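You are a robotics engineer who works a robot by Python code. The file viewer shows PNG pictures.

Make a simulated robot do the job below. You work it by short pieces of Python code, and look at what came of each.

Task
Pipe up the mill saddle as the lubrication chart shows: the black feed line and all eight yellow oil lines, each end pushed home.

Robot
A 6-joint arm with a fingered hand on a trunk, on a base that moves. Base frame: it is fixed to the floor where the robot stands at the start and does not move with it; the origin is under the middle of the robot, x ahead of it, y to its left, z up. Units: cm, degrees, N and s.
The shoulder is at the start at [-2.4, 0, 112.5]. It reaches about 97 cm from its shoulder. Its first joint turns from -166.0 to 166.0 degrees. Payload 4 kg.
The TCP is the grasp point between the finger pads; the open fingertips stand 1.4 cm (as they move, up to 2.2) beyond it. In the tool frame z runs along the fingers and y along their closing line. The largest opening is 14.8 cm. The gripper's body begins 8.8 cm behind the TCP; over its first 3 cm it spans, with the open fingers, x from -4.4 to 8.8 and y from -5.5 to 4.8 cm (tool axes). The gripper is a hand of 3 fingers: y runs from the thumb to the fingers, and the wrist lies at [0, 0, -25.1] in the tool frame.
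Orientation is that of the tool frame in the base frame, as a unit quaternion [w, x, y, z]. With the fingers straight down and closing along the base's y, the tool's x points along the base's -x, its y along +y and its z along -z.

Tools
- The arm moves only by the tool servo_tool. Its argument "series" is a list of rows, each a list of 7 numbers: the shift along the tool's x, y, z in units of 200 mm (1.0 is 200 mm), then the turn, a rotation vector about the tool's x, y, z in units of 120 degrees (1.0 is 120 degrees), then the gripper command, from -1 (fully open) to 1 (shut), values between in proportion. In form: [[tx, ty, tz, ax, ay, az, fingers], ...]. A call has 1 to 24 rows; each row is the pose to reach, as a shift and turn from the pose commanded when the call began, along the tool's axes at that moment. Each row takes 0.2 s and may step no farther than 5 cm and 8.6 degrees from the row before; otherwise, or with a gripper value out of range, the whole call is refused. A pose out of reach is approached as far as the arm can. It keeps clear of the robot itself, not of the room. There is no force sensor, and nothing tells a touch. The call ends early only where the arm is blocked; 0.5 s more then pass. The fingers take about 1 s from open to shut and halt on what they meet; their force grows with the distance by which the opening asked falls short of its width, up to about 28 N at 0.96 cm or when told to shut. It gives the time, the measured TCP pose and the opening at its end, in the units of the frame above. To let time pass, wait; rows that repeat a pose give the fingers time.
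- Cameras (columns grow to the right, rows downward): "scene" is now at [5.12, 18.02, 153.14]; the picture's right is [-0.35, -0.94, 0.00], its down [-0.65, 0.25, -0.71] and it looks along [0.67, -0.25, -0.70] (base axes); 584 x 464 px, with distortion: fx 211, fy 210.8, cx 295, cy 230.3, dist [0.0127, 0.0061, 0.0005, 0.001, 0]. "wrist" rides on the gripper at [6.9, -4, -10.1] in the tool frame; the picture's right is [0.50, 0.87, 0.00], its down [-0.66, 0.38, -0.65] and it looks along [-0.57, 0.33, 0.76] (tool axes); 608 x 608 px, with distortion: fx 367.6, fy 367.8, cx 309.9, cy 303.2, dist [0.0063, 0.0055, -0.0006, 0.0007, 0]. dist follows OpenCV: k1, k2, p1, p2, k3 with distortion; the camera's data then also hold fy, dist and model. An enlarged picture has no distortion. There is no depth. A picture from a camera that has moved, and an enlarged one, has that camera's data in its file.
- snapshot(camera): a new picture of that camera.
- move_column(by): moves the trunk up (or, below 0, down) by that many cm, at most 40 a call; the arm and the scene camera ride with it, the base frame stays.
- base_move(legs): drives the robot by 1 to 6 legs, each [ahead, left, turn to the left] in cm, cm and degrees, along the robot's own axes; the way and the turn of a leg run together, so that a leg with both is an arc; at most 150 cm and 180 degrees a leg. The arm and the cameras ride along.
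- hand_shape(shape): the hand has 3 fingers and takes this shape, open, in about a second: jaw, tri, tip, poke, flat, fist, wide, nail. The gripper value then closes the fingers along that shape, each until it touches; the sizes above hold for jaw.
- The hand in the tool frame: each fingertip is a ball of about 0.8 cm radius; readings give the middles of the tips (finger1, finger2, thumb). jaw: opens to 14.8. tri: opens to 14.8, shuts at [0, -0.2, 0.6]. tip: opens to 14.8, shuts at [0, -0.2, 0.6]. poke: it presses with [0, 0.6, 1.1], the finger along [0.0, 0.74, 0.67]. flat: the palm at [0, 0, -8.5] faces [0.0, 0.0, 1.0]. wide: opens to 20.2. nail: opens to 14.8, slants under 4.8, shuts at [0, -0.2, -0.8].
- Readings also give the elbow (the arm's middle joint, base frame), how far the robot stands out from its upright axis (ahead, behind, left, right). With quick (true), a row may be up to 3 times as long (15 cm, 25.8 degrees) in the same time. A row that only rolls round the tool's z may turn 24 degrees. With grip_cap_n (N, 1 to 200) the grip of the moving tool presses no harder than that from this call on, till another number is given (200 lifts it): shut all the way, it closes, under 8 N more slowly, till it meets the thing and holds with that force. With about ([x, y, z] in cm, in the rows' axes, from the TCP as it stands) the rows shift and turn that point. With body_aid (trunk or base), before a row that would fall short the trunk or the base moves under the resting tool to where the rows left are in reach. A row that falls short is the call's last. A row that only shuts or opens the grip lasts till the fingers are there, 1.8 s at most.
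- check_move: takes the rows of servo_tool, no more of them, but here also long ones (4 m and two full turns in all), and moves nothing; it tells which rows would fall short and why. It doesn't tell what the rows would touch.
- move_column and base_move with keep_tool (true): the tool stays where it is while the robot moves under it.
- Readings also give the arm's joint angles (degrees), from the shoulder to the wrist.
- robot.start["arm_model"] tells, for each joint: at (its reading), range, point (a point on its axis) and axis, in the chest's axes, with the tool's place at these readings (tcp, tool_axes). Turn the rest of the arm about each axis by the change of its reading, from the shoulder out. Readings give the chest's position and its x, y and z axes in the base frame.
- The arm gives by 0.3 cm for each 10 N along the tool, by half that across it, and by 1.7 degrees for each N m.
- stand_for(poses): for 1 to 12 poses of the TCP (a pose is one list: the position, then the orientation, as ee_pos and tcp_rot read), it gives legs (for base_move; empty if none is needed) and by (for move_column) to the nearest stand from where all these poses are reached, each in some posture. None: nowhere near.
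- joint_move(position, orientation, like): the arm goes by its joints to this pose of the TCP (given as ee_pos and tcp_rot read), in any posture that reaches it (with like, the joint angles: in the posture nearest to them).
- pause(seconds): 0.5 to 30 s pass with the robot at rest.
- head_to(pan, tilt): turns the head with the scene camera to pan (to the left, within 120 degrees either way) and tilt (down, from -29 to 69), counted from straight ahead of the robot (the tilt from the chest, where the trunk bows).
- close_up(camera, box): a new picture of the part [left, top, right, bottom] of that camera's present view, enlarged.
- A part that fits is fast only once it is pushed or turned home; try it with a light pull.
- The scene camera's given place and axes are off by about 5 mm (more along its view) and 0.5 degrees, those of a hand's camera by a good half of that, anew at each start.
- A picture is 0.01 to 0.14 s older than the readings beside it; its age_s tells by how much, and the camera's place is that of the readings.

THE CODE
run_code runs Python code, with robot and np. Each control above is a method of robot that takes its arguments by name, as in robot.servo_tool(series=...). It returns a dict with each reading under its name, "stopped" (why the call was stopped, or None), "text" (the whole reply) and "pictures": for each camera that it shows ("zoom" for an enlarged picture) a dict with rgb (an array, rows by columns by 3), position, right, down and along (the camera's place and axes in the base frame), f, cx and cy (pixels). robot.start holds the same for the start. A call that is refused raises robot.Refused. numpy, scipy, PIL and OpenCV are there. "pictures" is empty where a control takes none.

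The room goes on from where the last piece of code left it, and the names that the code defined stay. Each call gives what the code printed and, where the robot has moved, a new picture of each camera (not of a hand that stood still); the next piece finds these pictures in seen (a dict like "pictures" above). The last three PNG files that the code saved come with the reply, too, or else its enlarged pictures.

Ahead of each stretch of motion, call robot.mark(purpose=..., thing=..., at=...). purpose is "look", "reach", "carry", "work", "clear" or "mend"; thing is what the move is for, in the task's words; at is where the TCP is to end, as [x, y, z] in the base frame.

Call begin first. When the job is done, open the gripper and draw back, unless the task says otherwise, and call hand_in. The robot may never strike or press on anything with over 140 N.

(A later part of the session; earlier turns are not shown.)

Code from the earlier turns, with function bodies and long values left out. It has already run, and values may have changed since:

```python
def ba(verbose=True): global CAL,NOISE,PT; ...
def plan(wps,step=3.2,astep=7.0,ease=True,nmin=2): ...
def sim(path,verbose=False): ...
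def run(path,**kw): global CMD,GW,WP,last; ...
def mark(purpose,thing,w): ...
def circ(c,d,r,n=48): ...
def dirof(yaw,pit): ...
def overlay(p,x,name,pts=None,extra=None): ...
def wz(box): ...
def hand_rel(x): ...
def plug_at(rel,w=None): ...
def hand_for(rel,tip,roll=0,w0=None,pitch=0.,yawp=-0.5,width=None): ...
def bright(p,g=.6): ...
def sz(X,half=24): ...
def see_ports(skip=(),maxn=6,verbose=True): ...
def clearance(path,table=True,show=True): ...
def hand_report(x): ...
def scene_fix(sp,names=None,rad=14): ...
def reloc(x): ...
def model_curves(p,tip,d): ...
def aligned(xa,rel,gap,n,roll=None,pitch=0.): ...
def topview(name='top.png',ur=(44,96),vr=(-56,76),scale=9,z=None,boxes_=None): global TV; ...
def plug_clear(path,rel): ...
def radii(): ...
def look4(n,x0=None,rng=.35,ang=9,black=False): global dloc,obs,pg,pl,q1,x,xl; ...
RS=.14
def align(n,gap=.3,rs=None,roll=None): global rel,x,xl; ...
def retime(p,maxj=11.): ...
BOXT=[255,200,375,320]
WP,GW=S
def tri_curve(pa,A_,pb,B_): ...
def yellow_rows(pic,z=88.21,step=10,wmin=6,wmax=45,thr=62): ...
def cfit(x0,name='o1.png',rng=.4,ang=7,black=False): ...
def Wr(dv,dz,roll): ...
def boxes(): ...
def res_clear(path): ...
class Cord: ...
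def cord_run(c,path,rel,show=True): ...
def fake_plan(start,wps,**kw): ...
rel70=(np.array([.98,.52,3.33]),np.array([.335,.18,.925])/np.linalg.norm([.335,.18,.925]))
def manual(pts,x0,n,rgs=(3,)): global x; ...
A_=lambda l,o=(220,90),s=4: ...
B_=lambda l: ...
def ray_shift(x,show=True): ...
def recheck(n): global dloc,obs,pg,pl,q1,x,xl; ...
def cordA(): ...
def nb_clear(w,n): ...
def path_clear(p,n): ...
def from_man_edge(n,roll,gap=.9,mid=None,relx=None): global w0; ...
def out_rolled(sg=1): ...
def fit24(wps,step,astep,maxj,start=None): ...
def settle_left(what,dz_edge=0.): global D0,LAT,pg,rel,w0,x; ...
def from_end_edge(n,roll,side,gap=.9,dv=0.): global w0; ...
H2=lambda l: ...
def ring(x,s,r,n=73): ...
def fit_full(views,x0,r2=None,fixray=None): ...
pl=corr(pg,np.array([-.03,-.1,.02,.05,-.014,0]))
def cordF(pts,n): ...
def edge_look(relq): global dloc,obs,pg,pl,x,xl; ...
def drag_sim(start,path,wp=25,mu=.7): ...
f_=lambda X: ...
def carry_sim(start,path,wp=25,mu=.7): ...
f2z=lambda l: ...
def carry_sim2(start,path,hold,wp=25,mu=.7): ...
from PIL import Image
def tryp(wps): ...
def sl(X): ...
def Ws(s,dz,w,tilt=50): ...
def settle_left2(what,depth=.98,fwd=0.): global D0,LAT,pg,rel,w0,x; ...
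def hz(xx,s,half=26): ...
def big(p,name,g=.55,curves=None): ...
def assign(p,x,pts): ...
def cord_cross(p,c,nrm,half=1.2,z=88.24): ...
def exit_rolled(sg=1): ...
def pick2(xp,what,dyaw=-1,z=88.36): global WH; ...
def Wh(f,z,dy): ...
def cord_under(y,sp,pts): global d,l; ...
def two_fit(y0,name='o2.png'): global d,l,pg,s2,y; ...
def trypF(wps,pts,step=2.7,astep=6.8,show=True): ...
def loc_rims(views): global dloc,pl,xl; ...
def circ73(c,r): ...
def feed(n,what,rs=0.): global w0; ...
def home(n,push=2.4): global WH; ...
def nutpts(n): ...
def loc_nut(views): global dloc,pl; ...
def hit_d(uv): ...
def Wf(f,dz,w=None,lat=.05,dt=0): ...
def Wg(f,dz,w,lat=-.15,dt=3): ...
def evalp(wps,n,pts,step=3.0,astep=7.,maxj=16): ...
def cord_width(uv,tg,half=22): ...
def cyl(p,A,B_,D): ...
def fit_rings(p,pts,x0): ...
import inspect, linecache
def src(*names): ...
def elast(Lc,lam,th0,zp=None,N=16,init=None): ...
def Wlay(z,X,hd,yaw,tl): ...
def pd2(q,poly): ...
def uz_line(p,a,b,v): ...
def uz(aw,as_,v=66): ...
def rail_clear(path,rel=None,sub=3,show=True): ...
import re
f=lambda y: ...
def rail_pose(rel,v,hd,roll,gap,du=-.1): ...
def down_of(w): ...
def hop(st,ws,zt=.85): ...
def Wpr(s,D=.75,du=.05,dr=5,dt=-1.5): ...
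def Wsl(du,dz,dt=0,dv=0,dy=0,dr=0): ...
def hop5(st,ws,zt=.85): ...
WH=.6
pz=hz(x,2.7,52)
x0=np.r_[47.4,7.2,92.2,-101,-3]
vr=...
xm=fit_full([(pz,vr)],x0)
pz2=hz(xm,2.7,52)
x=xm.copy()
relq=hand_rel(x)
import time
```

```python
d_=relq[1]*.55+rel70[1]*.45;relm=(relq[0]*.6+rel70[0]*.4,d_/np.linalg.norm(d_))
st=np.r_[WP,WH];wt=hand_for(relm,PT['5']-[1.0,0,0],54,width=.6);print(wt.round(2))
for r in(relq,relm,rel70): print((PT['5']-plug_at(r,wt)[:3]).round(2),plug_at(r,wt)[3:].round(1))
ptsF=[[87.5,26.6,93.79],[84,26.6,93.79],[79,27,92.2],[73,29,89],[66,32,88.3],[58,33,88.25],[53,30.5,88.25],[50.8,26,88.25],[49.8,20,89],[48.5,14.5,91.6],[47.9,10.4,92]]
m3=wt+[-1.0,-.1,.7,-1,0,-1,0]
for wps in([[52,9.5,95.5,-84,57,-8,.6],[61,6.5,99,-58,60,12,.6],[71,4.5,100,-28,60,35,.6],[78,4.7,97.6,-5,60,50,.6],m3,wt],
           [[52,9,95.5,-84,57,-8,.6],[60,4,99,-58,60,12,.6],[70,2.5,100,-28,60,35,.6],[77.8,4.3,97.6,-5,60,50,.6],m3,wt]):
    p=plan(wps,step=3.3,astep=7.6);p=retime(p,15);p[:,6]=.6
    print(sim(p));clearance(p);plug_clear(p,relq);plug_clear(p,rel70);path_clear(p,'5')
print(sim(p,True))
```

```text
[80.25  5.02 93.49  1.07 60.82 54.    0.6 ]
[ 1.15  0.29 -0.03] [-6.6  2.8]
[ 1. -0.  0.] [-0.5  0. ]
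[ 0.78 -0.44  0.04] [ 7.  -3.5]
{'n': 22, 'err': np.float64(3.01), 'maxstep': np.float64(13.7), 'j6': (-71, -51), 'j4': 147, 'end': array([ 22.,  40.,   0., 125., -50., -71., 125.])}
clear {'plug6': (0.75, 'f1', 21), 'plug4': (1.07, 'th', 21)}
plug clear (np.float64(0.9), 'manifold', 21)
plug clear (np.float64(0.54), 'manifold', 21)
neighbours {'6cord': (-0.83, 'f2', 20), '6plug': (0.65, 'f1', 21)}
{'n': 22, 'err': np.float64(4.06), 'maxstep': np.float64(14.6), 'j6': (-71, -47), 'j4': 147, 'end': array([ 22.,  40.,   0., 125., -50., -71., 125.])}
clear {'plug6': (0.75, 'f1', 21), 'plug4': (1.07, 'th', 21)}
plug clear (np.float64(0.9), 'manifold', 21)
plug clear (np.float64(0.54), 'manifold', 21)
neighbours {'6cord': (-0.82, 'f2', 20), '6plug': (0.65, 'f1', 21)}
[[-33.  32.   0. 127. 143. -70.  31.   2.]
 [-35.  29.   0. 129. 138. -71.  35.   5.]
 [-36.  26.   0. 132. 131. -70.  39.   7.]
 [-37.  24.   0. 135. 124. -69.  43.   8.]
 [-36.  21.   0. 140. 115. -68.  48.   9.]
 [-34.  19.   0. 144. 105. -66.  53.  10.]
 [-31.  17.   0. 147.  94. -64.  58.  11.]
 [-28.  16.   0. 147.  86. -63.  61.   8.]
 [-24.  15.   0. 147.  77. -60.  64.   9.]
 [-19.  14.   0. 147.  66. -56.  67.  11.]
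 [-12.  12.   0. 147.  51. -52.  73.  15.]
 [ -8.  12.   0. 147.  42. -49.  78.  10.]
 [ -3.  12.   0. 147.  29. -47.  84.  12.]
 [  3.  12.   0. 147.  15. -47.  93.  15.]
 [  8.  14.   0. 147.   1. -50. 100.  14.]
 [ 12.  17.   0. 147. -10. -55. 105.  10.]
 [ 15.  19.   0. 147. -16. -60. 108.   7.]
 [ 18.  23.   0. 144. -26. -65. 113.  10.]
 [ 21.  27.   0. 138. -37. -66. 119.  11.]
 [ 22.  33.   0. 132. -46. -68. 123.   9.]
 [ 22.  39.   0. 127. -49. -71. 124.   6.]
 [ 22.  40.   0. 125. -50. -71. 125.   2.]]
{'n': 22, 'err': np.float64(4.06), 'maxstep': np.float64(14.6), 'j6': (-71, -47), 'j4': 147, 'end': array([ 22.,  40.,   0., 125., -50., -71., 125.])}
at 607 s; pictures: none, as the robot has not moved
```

```python
for wps in([[53,9.7,95.5,-88,56,-8,.6],[63,8,99,-70,57,12,.6],[73,6,100,-42,58,33,.6],[78.6,5.0,97.6,-10,60,49,.6],m3,wt],
           [[54,10,95.5,-87,56,-8,.6],[65,9,99,-67,57,12,.6],[74.5,6.5,100,-36,58,34,.6],[78.8,5.1,97.6,-8,60,50,.6],m3,wt]):
    p=plan(wps,step=3.3,astep=7.6);p=retime(p,15);p[:,6]=.6
    print(sim(p));clearance(p);plug_clear(p,relq);plug_clear(p,rel70);path_clear(p,'5')
    c=Cord(ptsF);xx=plug_at(relq,st);d=dirof(xx[3],xx[4])
    try:
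        c.step(xx[:3]-3.2*d,d);o_=cord_run(c,p,relq,False);print(o_[:,5].round().astype(int).tolist(),o_[:,6].round().astype(int).tolist(),c.X[::3].round(1).tolist())
    except Exception as e: print(e)
print(sim(p,True));print(p.round(1))
```

```text
{'n': 23, 'err': np.float64(0.0), 'maxstep': np.float64(14.2), 'j6': (-72, -55), 'j4': 145, 'end': array([ 22.,  40.,   0., 125., -50., -71., 125.])}
clear {'plug4': (1.07, 'th', 22), 'plug6': (0.75, 'f1', 22)}
plug clear (np.float64(0.9), 'manifold', 22)
plug clear (np.float64(0.54), 'manifold', 22)
neighbours {'6cord': (-0.78, 'f2', 21), '6plug': (0.65, 'f1', 22)}
[-35, -17, -8, -2, -1, -1, 1, 5, 9, 11, 13, 14, 16, 16, 17, 17, 17, 16, 16, 14, 11, 9, 4] [-17, -27, -34, -38, -43, -48, -52, -53, -53, -53, -53, -54, -54, -54, -54, -54, -55, -55, -55, -57, -56, -39, -45] [[83.3, 4.1, 93.8], [76.8, 5.5, 92.7], [72.9, 9.4, 89.6], [69.5, 14.5, 88.2], [66.3, 20.0, 88.2], [62.8, 25.2, 88.2], [57.9, 29.1, 88.2], [51.9, 28.6, 88.2], [49.1, 23.2, 88.2], [48.6, 16.9, 88.3], [47.9, 10.0, 88.6]]
{'n': 23, 'err': np.float64(0.0), 'maxstep': np.float64(14.3), 'j6': (-72, -54), 'j4': 144, 'end': array([ 22.,  40.,   0., 125., -50., -71., 125.])}
clear {'plug4': (1.07, 'th', 22), 'plug6': (0.75, 'f1', 22)}
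plug clear (np.float64(0.9), 'manifold', 22)
plug clear (np.float64(0.54), 'manifold', 22)
neighbours {'6cord': (-0.78, 'f2', 21), '6plug': (0.65, 'f1', 22)}
[-30, -6, 5, 10, 11, 9, 7, 6, 8, 9, 11, 12, 13, 14, 15, 16, 16, 16, 16, 15, 11, 9, 5] [-17, -27, -31, -35, -38, -43, -47, -51, -53, -53, -54, -54, -55, -55, -55, -56, -56, -56, -57, -58, -59, -38, -43] [[83.3, 4.1, 93.8], [76.8, 5.4, 92.7], [73.0, 9.4, 89.6], [69.7, 14.6, 88.2], [66.5, 20.0, 88.2], [63.0, 25.2, 88.2], [58.0, 29.1, 88.2], [52.0, 28.5, 88.2], [49.1, 23.2, 88.2], [48.6, 16.9, 88.3], [47.9, 10.0, 88.6]]
[[-33.  32.   0. 127. 143. -71.  31.   2.]
 [-34.  29.   0. 127. 138. -72.  34.   6.]
 [-35.  27.   0. 128. 131. -72.  37.   7.]
 [-35.  25.   0. 129. 124. -71.  40.   7.]
 [-34.  23.   0. 130. 116. -69.  44.   8.]
 [-32.  21.   0. 131. 107. -66.  48.   9.]
 [-30.  19.   0. 134.  97. -62.  53.  10.]
 [-27.  18.   0. 137.  85. -59.  60.  12.]
 [-23.  17.   0. 140.  71. -56.  68.  14.]
 [-20.  17.   0. 141.  63. -55.  72.   8.]
 [-17.  17.   0. 142.  55. -54.  77.   8.]
 [-14.  17.   0. 143.  46. -54.  82.   9.]
 [-11.  17.   0. 143.  37. -54.  86.   9.]
 [ -8.  17.   0. 144.  29. -54.  91.   9.]
 [ -4.  18.   0. 144.  20. -55.  96.   9.]
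 [ -1.  19.   0. 144.  11. -56. 100.   9.]
 [  3.  20.   0. 143.   3. -57. 104.   8.]
 [  6.  21.   0. 142.  -6. -59. 108.   8.]
 [  9.  23.   0. 141. -13. -60. 112.   8.]
 [ 15.  27.   0. 137. -28. -64. 118.  14.]
 [ 20.  32.   0. 133. -40. -67. 122.  13.]
 [ 23.  39.   0. 127. -49. -71. 124.   8.]
 [ 22.  40.   0. 125. -50. -71. 125.   2.]]
{'n': 23, 'err': np.float64(0.0), 'maxstep': np.float64(14.3), 'j6': (-72, -54), 'j4': 144, 'end': array([ 22.,  40.,   0., 125., -50., -71., 125.])}
[[ 48.8  10.4  92.5 -95.7  54.1 -18.1   0.6]
 [ 51.4  10.2  94.2 -91.4  55.3 -13.    0.6]
 [ 54.3  10.   95.6 -86.4  56.   -7.4   0.6]
 [ 57.4   9.7  96.9 -81.3  56.4  -1.8   0.6]
 [ 60.5   9.5  97.9 -76.   56.7   3.6   0.6]
 [ 63.4   9.2  98.7 -70.5  56.9   8.9   0.6]
 [ 65.9   8.9  99.1 -64.7  57.1  13.9   0.6]
 [ 68.1   8.4  99.4 -58.7  57.3  18.6   0.6]
 [ 70.2   7.8  99.7 -52.5  57.4  23.1   0.6]
 [ 71.1   7.6  99.8 -49.4  57.5  25.2   0.6]
 [ 72.1   7.3  99.9 -46.2  57.6  27.4   0.6]
 [ 72.9   7.   99.9 -43.   57.7  29.5   0.6]
 [ 73.7   6.8 100.  -39.8  57.8  31.6   0.6]
 [ 74.4   6.5 100.  -36.5  58.   33.7   0.6]
 [ 75.1   6.3 100.  -33.3  58.1  35.7   0.6]
 [ 75.7   6.1  99.8 -30.   58.3  37.8   0.6]
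 [ 76.3   5.9  99.7 -26.7  58.5  39.9   0.6]
 [ 76.9   5.8  99.4 -23.3  58.8  41.9   0.6]
 [ 77.4   5.6  99.2 -19.9  59.   43.9   0.6]
 [ 78.3   5.3  98.3 -12.9  59.6  47.7   0.6]
 [ 78.9   5.   96.9  -5.5  60.3  50.9   0.6]
 [ 79.4   4.9  94.    0.3  60.8  53.2   0.6]
 [ 80.3   5.   93.5   1.1  60.8  54.    0.6]]
at 607 s; pictures: none, as the robot has not moved
```

```python
WH=.6;mark('carry','yellow line 5-D: to port 5',wt);run(p,grip_cap_n=9);print(radii());time.sleep(.4);rel=relm;look4('5',rng=.6,ang=12);ray_shift(x);print(hand_rel(x))
pt_=hz(x,.9);pr_=hz(x,3.9);big(pt_,'o2.png');big(pr_,'o3.png')
```

```text
t 612.0 pinch [80.34  5.28 93.49] err [ 0.09  0.26 -0.  ] rot [-0.06 -0.21 -0.2 ] w 1.29 [[0.87, 0.37, 0.37], [-1.13, 0.94, 0.58], [0.02, -1.09, 0.52]] q [22.0, 40.5, 0.0, 125.1, -49.5, -70.7, 125.3]
[0.95 1.47 1.09]
plug [ 83.5    5.22  92.69   7.76 -10.23] score 0.69 0.7 res 0.65
f1 [2.85 0.61 1.53] | f2 [ 2.97 -0.89  0.09] | th [3.21 1.43 0.08] rel tilt 72.5 rel yaw -4.4
loc [-0.038 -0.024 -0.008  0.007 -0.012 -0.009] sd [0.024 0.023 0.023] chi [-0.1 -0.   0.  -0. ]
['5', '8'] tip to hole [ 0.94 -0.91  1.07] yaw,pitch [  7.8 -10.2] rel [-0.1   0.76  3.51]
scene fix [[2.1, -0.2]]
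ray shift -0.4 [1.37 1.09 1.24] ray [ 0.52  0.24 -0.82]
(array([-0.104,  0.764,  3.506]), array([0.221, 0.216, 0.951]))
at 612 s; pictures: scene, wrist, o1.png, o2.png, o3.png
```

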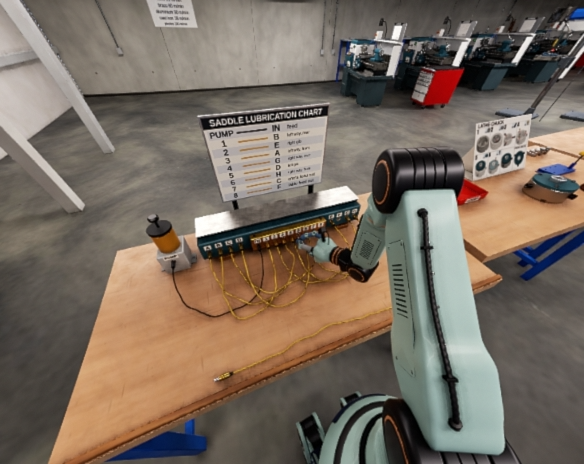

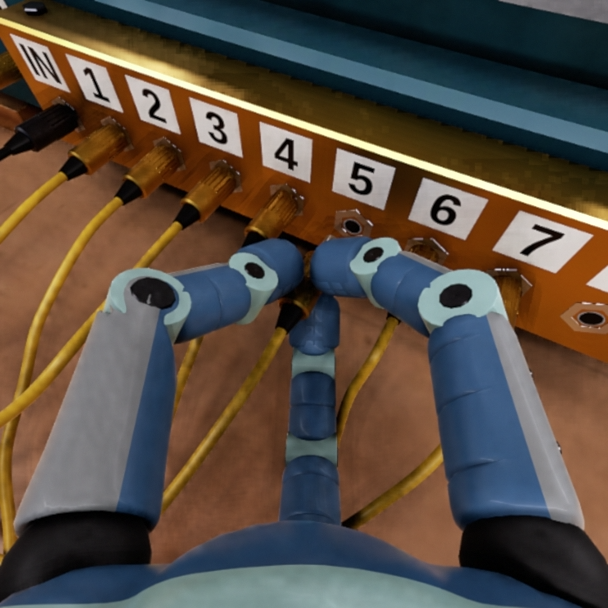

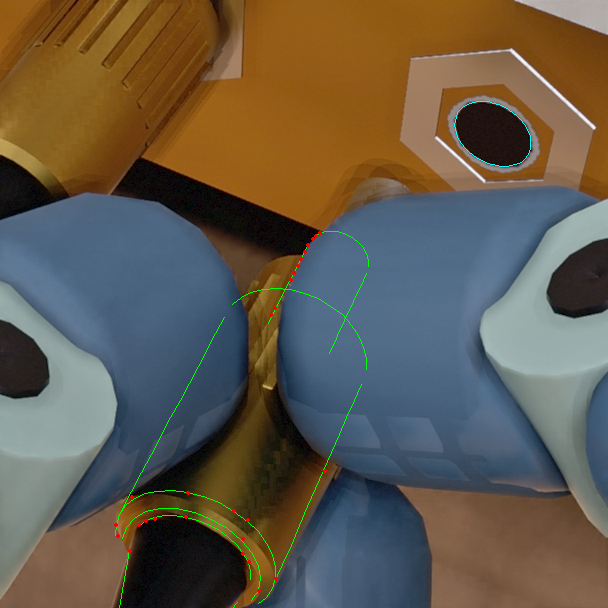

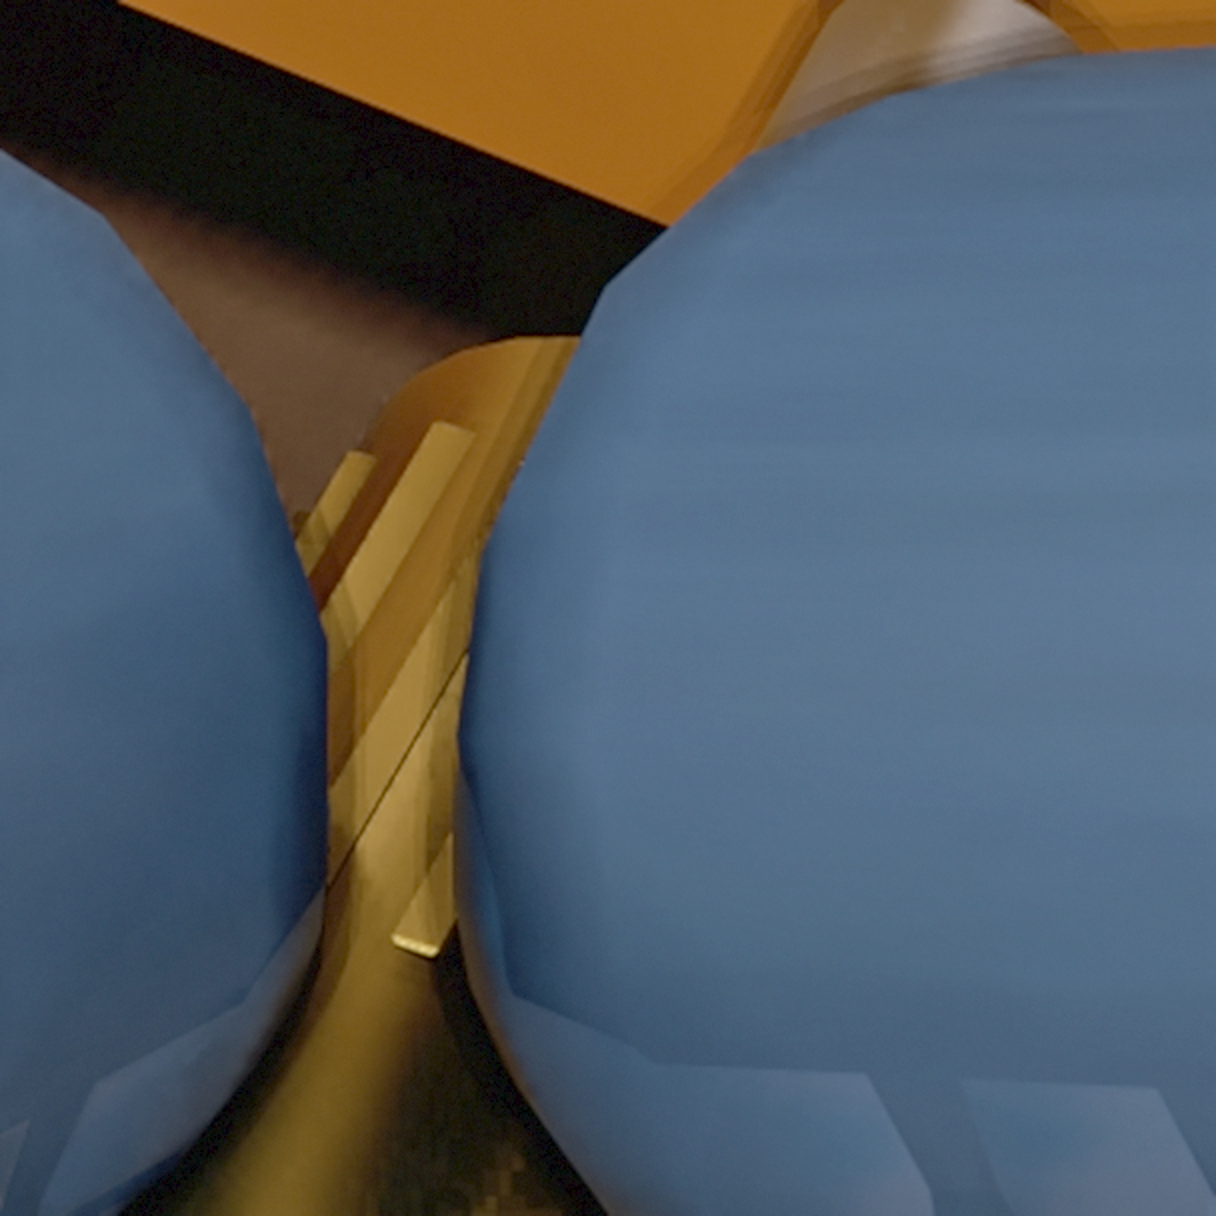

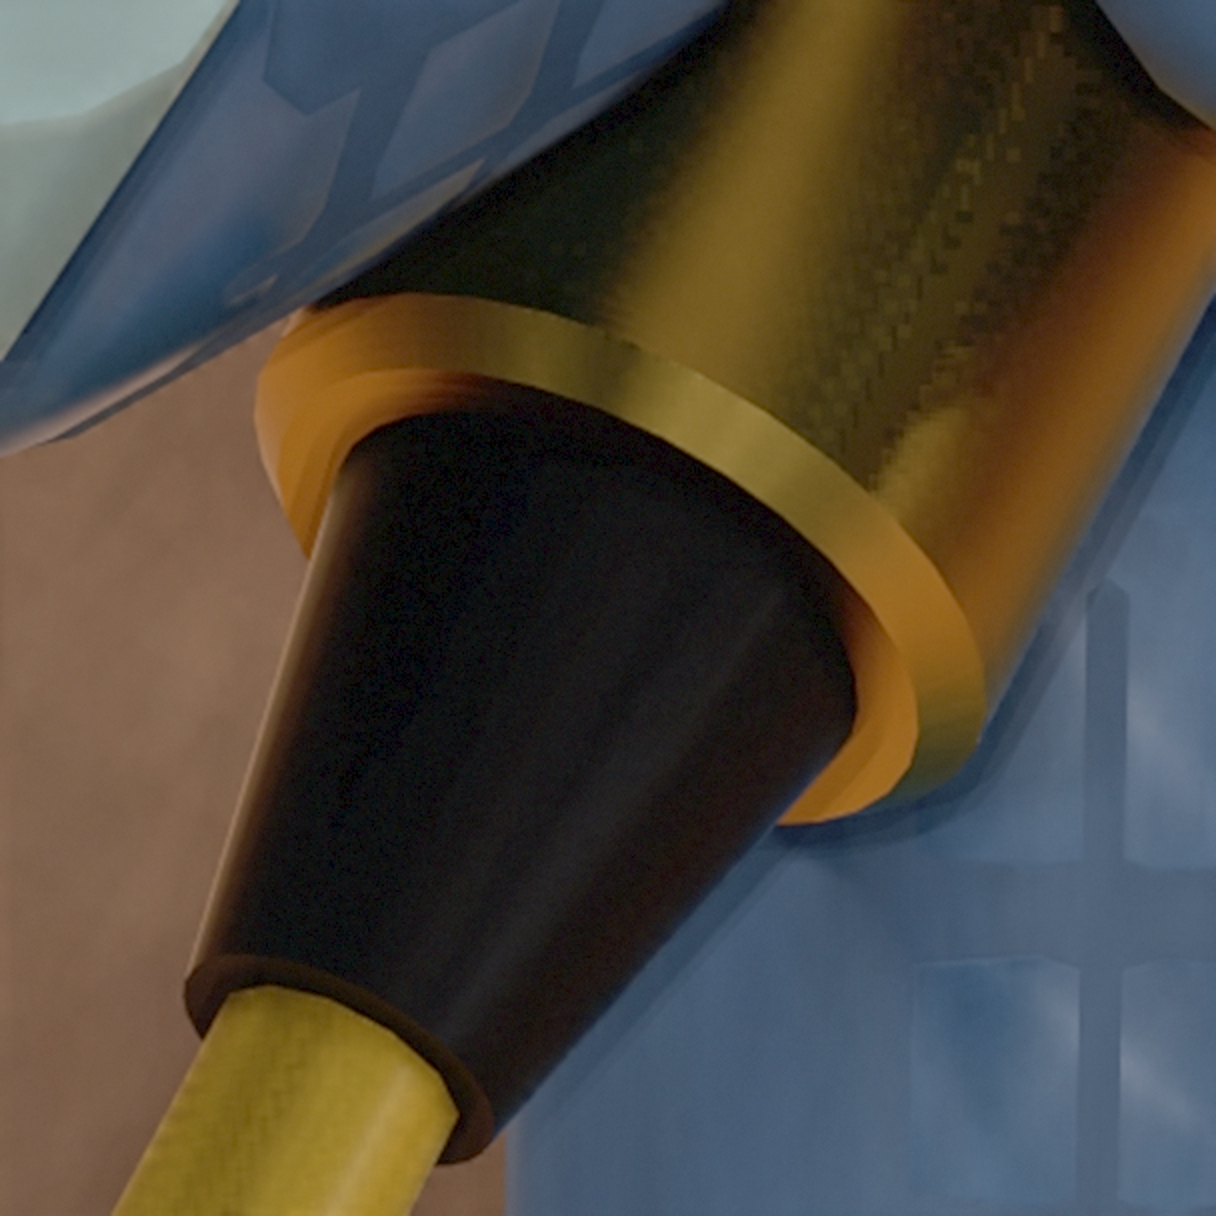

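```python
pe_=wz((300,205,376,281));big(pe_,'o2.png')
s2=scene_fix(sz(PT['5']-[2.8,0,0],9));Image.fromarray(bright(s2,.6)['rgb']).resize((1168,928),Image.BICUBIC).save('o3.png')
print(s2['rgb'].shape)
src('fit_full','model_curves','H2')
```

```text
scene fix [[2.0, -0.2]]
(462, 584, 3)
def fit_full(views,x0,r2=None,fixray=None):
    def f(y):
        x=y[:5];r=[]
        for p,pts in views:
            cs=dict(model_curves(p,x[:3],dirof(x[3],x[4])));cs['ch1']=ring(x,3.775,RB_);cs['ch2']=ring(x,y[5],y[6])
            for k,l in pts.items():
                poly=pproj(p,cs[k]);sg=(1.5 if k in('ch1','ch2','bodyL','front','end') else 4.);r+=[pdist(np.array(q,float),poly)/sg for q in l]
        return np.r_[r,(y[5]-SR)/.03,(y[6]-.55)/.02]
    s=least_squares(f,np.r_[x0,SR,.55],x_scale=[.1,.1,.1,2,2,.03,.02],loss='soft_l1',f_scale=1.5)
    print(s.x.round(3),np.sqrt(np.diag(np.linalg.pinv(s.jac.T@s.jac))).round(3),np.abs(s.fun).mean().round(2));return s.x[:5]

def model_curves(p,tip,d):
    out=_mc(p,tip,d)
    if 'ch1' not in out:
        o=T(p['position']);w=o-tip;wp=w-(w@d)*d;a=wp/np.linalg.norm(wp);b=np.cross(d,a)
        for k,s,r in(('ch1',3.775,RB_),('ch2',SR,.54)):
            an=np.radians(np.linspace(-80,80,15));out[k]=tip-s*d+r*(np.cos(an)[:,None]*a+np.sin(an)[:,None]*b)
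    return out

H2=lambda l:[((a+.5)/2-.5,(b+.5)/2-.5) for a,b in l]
at 612 s; pictures: o2.png, o3.png
```

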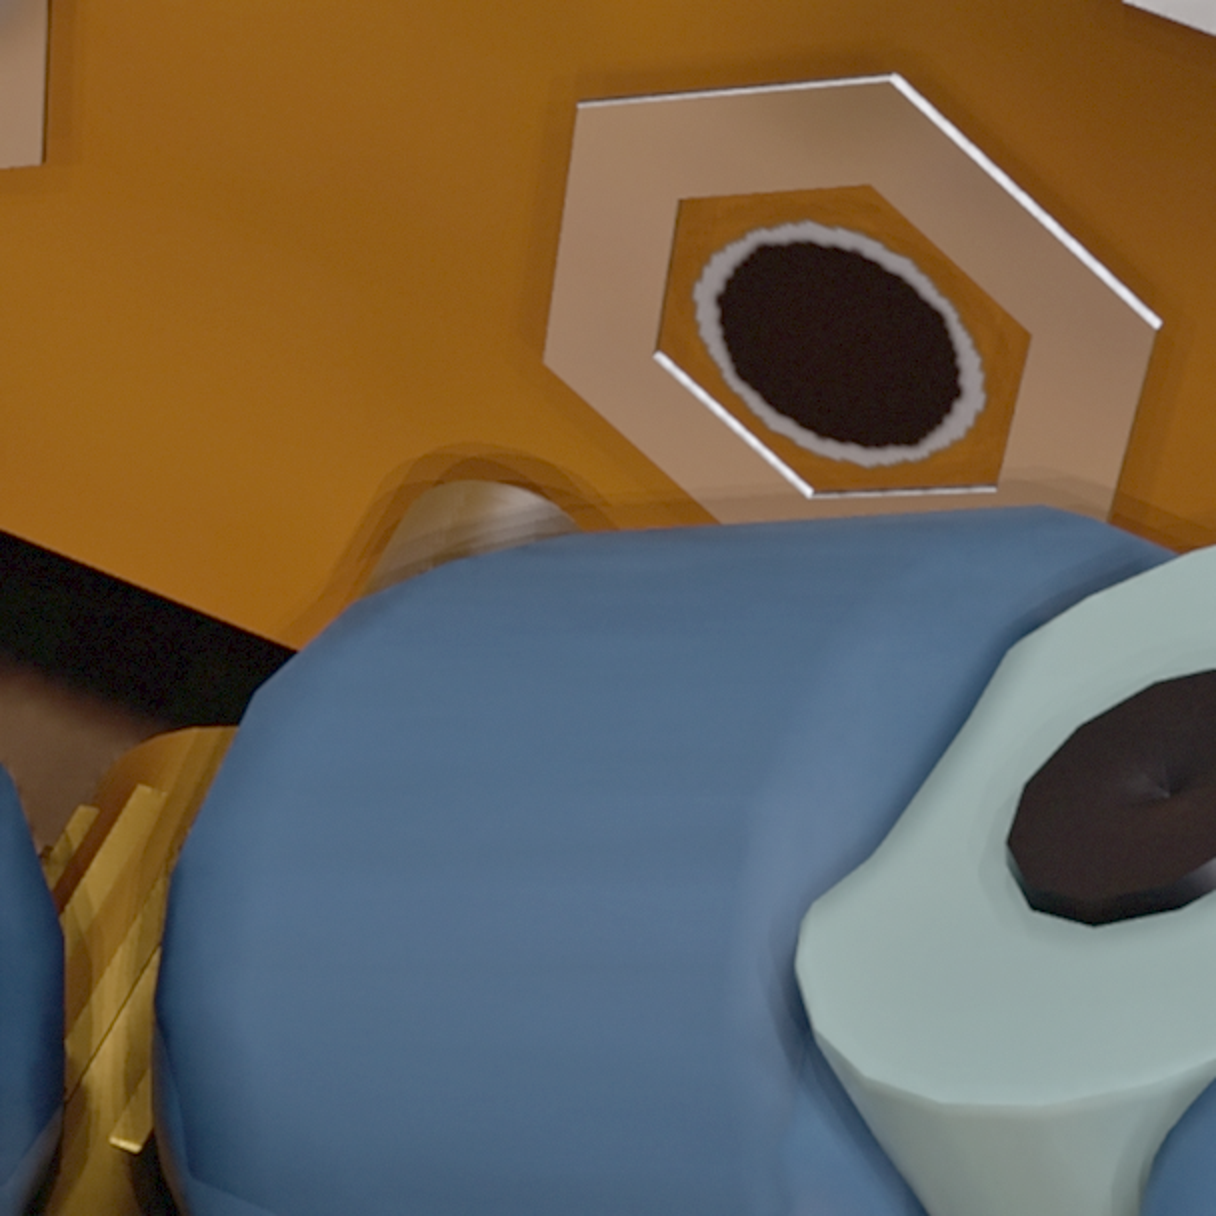

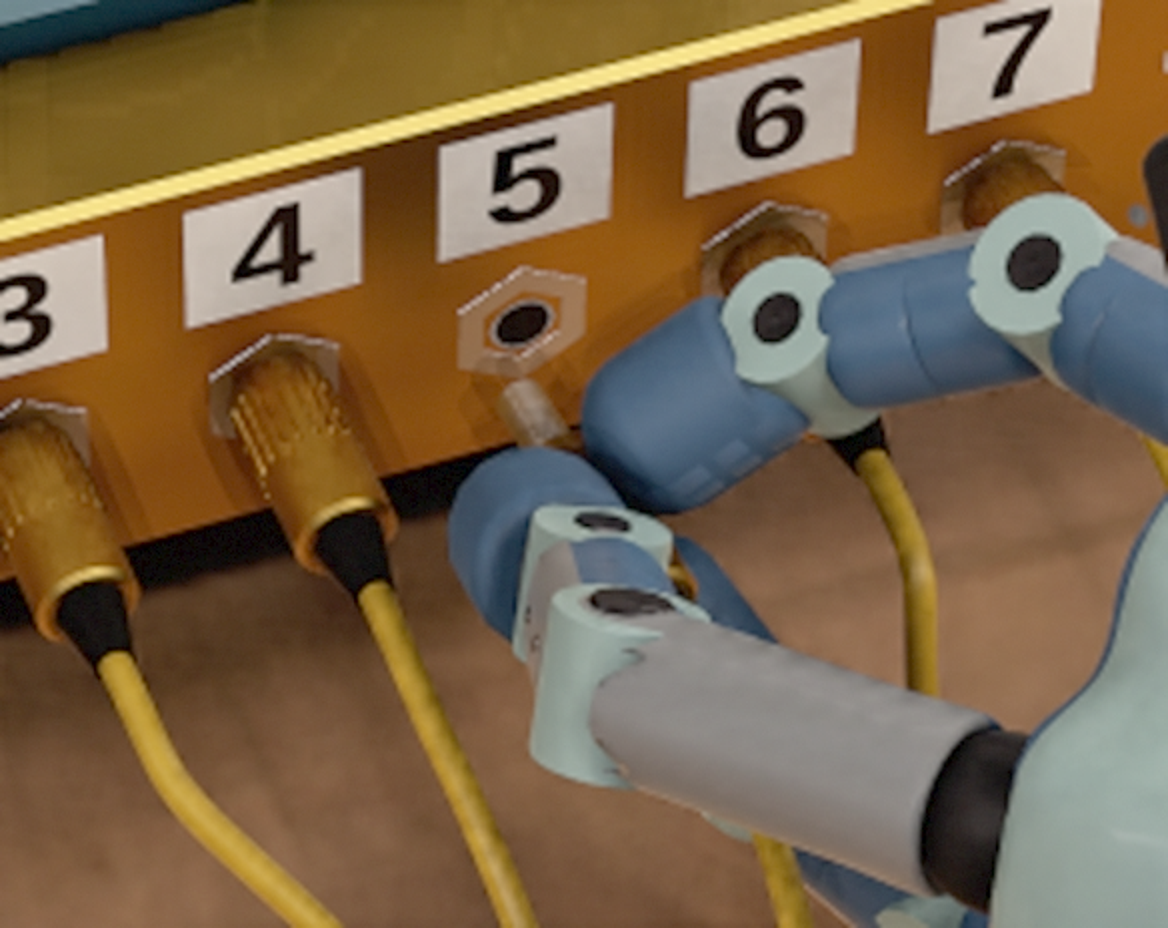

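```python
x0=np.r_[83.7,4.8,93.1,3,-5]
ve=assign(pe_,x0,[('end',[(425,492),(450,483),(480,481),(515,486),(550,503),(575,522)]),('tip',[(400,525),(375,575)]),('front',[(135,745),(160,733),(195,727),(235,726)]),('body',[(108,778),(95,802)])])
vr=assign(pr_,x0,[('ch1',[(330,303),(380,294),(450,295),(520,307),(600,332),(680,365),(760,410),(830,462),(900,522),(950,590),(980,660),(982,720),(965,765),(258,385),(258,430),(275,490),(305,550)]),
 ('ch2',[(350,378),(400,368),(470,372),(540,387),(610,415),(680,450),(750,497),(820,555),(880,622),(912,690),(915,750),(890,793),(840,818)]),
 ('body',[(1205,305),(1100,505),(1000,690)]),('boot',[(845,735),(680,925),(505,1120)]),('boot',[(340,470),(268,720),(195,960)])])
xm=fit_full([(pe_,ve),(pr_,vr)],x0);hand_report(xm);x=xm.copy();ray_shift(x)
xl=reloc(x);print('tip to hole',(PT['5']-xl[:3]).round(2),xl[3:].round(1),hand_rel(x))
overlay(bright(pl),xl,'o1.png',extra=[circ(PT['5'],np.array([1.,0,0]),.345)])
overlay(bright(s2,.6),xl,'o3.png',extra=[circ(PT['5'],np.array([1.,0,0]),.345)])
pz2=hz(x,3.9);big(pz2,'o2.png',.55,curves=[c for k,c in model_curves(pz2,x[:3],dirof(*x[3:])).items()])
```

```text
[83.4    4.782 93.733  2.371 -0.136  3.862  0.556] [0.015 0.008 0.017 0.093 0.139 0.003 0.003] 0.6
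f1 [2.35 0.27 1.04] | f2 [ 2.85 -1.22 -0.34] | th [ 2.89  1.12 -0.33] rel tilt 62.2 rel yaw 0.6
ray shift 0.12 [1.17 1.18 1.21] ray [ 0.53  0.24 -0.81]
tip to hole [ 1.04 -0.47  0.04] [ 2.4 -0.1] (array([0.874, 0.656, 2.947]), array([0.409, 0.224, 0.885]))
at 612 s; pictures: o1.png, o3.png, o2.png
```

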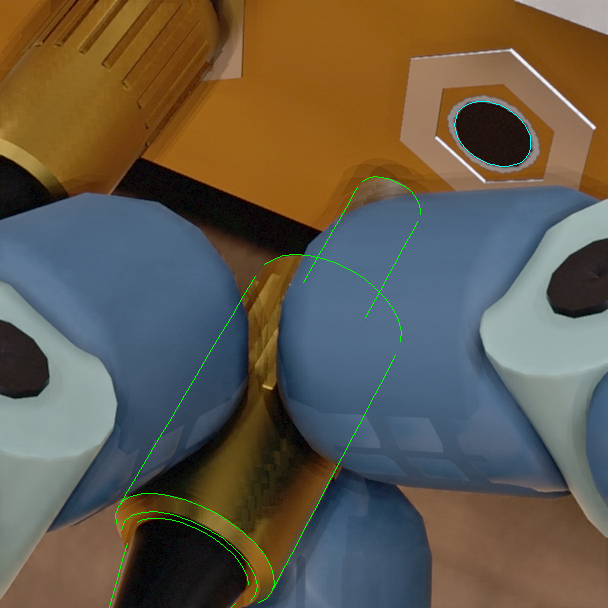

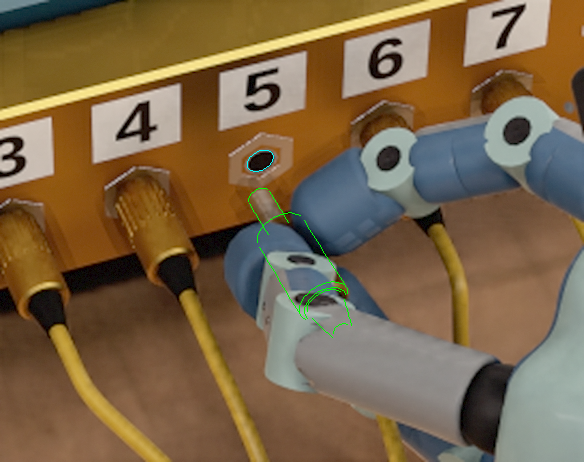

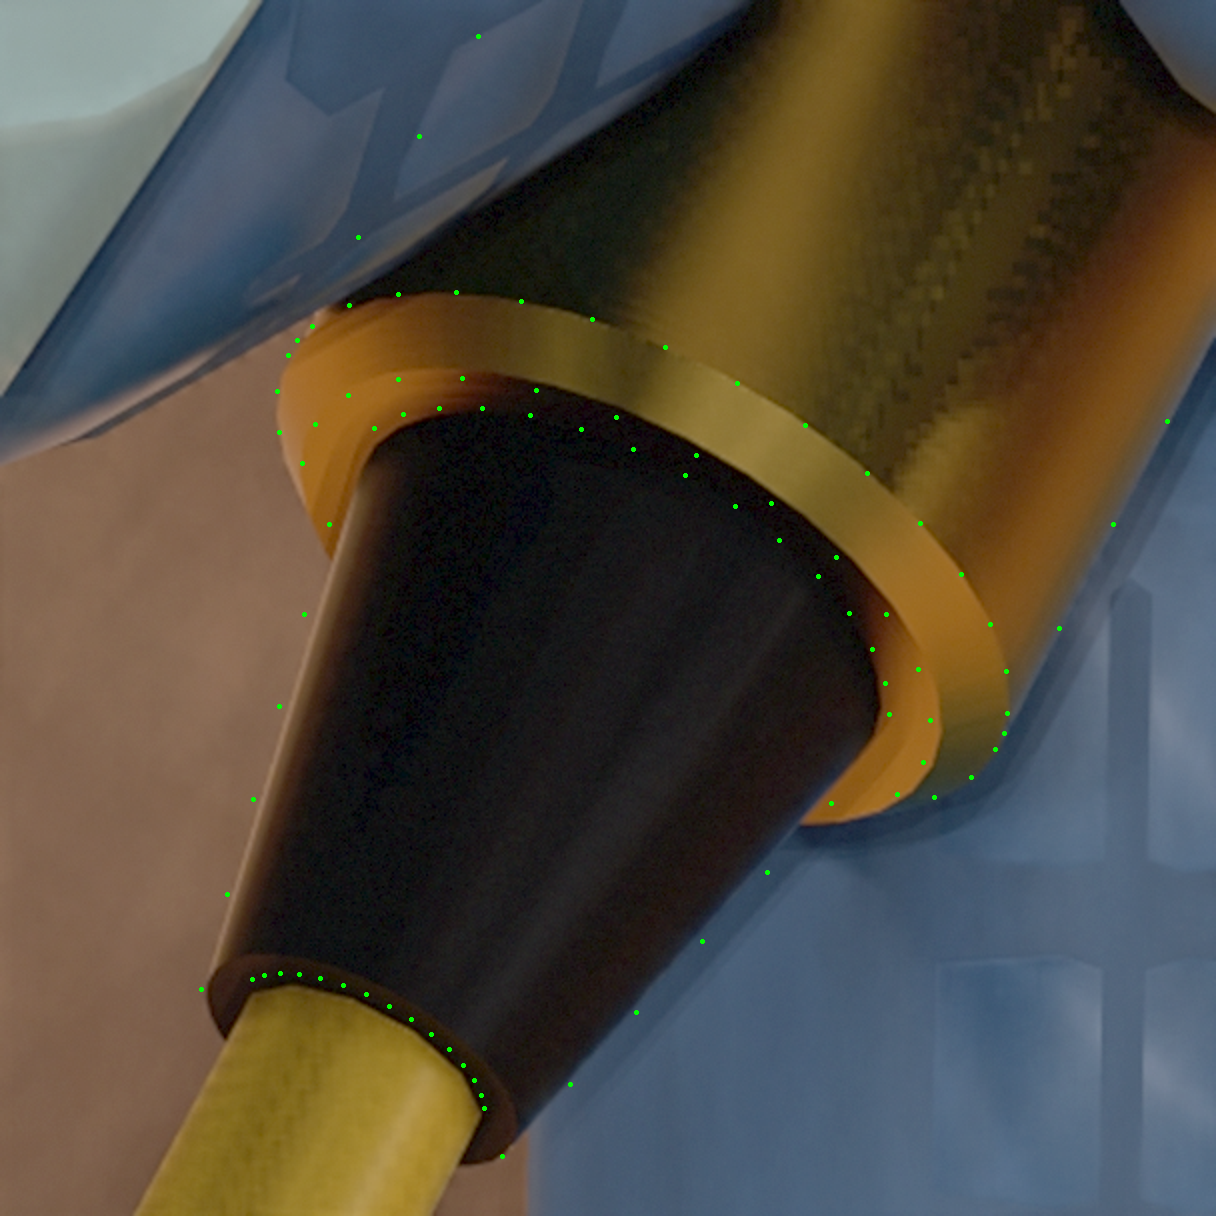

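```python
rel=hand_rel(x)
for roll in(48,51,54,57):
    w=hand_for(rel,PT['5']+[1.3,0,0],roll,width=.6);print(roll,w.round(1),nb_clear(w,'5'),{k:v for k,v in clearance([w],show=False).items() if 'plug' not in k})
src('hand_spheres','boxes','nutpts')
wa=aligned(x,rel,.3,'5');print(wa.round(2),WP)
```

```text
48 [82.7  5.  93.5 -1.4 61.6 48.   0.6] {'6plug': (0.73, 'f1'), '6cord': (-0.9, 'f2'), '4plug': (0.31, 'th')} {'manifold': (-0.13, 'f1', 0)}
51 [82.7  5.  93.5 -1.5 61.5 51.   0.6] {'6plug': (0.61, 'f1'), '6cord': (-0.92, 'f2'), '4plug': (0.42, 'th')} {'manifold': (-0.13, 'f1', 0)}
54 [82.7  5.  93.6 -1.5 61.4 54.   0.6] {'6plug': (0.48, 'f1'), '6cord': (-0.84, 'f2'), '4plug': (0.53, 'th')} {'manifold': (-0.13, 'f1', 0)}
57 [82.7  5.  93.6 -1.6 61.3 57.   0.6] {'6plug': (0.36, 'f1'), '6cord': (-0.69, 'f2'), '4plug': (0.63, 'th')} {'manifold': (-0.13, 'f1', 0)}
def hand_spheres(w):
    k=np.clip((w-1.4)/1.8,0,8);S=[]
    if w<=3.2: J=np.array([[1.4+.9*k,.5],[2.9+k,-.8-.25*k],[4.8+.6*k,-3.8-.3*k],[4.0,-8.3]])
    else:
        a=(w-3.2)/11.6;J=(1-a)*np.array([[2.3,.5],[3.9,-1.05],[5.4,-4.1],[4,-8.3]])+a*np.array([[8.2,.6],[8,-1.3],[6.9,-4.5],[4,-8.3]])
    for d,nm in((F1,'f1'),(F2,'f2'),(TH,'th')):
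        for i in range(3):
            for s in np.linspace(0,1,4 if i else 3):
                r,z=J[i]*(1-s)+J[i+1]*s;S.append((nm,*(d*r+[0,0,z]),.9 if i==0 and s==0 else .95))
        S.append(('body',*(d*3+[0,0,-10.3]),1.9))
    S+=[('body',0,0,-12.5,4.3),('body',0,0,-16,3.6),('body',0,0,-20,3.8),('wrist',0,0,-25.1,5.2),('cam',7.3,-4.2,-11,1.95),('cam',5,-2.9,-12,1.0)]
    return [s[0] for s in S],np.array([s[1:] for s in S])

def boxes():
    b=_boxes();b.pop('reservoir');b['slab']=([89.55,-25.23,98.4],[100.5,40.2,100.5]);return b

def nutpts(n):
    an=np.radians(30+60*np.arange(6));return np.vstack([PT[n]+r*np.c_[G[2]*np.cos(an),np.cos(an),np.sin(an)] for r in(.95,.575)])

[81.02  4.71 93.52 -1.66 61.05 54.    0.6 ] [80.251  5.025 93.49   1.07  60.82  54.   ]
at 612 s; pictures: none, as the robot has not moved
```

```python
mark('carry','yellow line 5-D: line up with port 5',wa);align('5',gap=.33,rs=.04);print(radii())
q1=pg=wz(BOXT);x=plug_at(rel);obs=see_ports();print([o[0] for o in obs])
pe_=hz(x,.5,34);big(pe_,'o2.png',curves=[c for k,c in model_curves(pe_,x[:3],dirof(*x[3:])).items()])
pr_=hz(x,3.9);big(pr_,'o3.png')
s2=scene_fix(sz(PT['5']-[1.5,0,0],7));Image.fromarray(bright(s2,.6)['rgb']).resize((1168,924),Image.BICUBIC).save('o1.png')
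```

```text
[80.96  4.7  93.56 -1.65 61.06 54.    0.6 ]
clear {'plug6': (0.33, 'f1', 1), 'plug4': (1.14, 'th', 0)}
t 612.7 pinch [81.07  4.8  93.56] err [0.11 0.09 0.  ] rot [ 0.1   0.02 -0.09] w 1.29 [[0.87, 0.37, 0.37], [-1.13, 0.94, 0.58], [0.02, -1.09, 0.52]] q [21.0, 40.2, 0.0, 125.5, -45.5, -70.3, 125.0]
[0.95 1.47 1.09]
5 [ 0.   -0.12  0.09] 0.338 0.067 False | 8 [ 0.   -0.09  0.07] 0.342 0.01 True | 
['8']
scene fix [[1.5, -0.1]]
at 613 s; pictures: scene, wrist, o2.png, o3.png, o1.png
```

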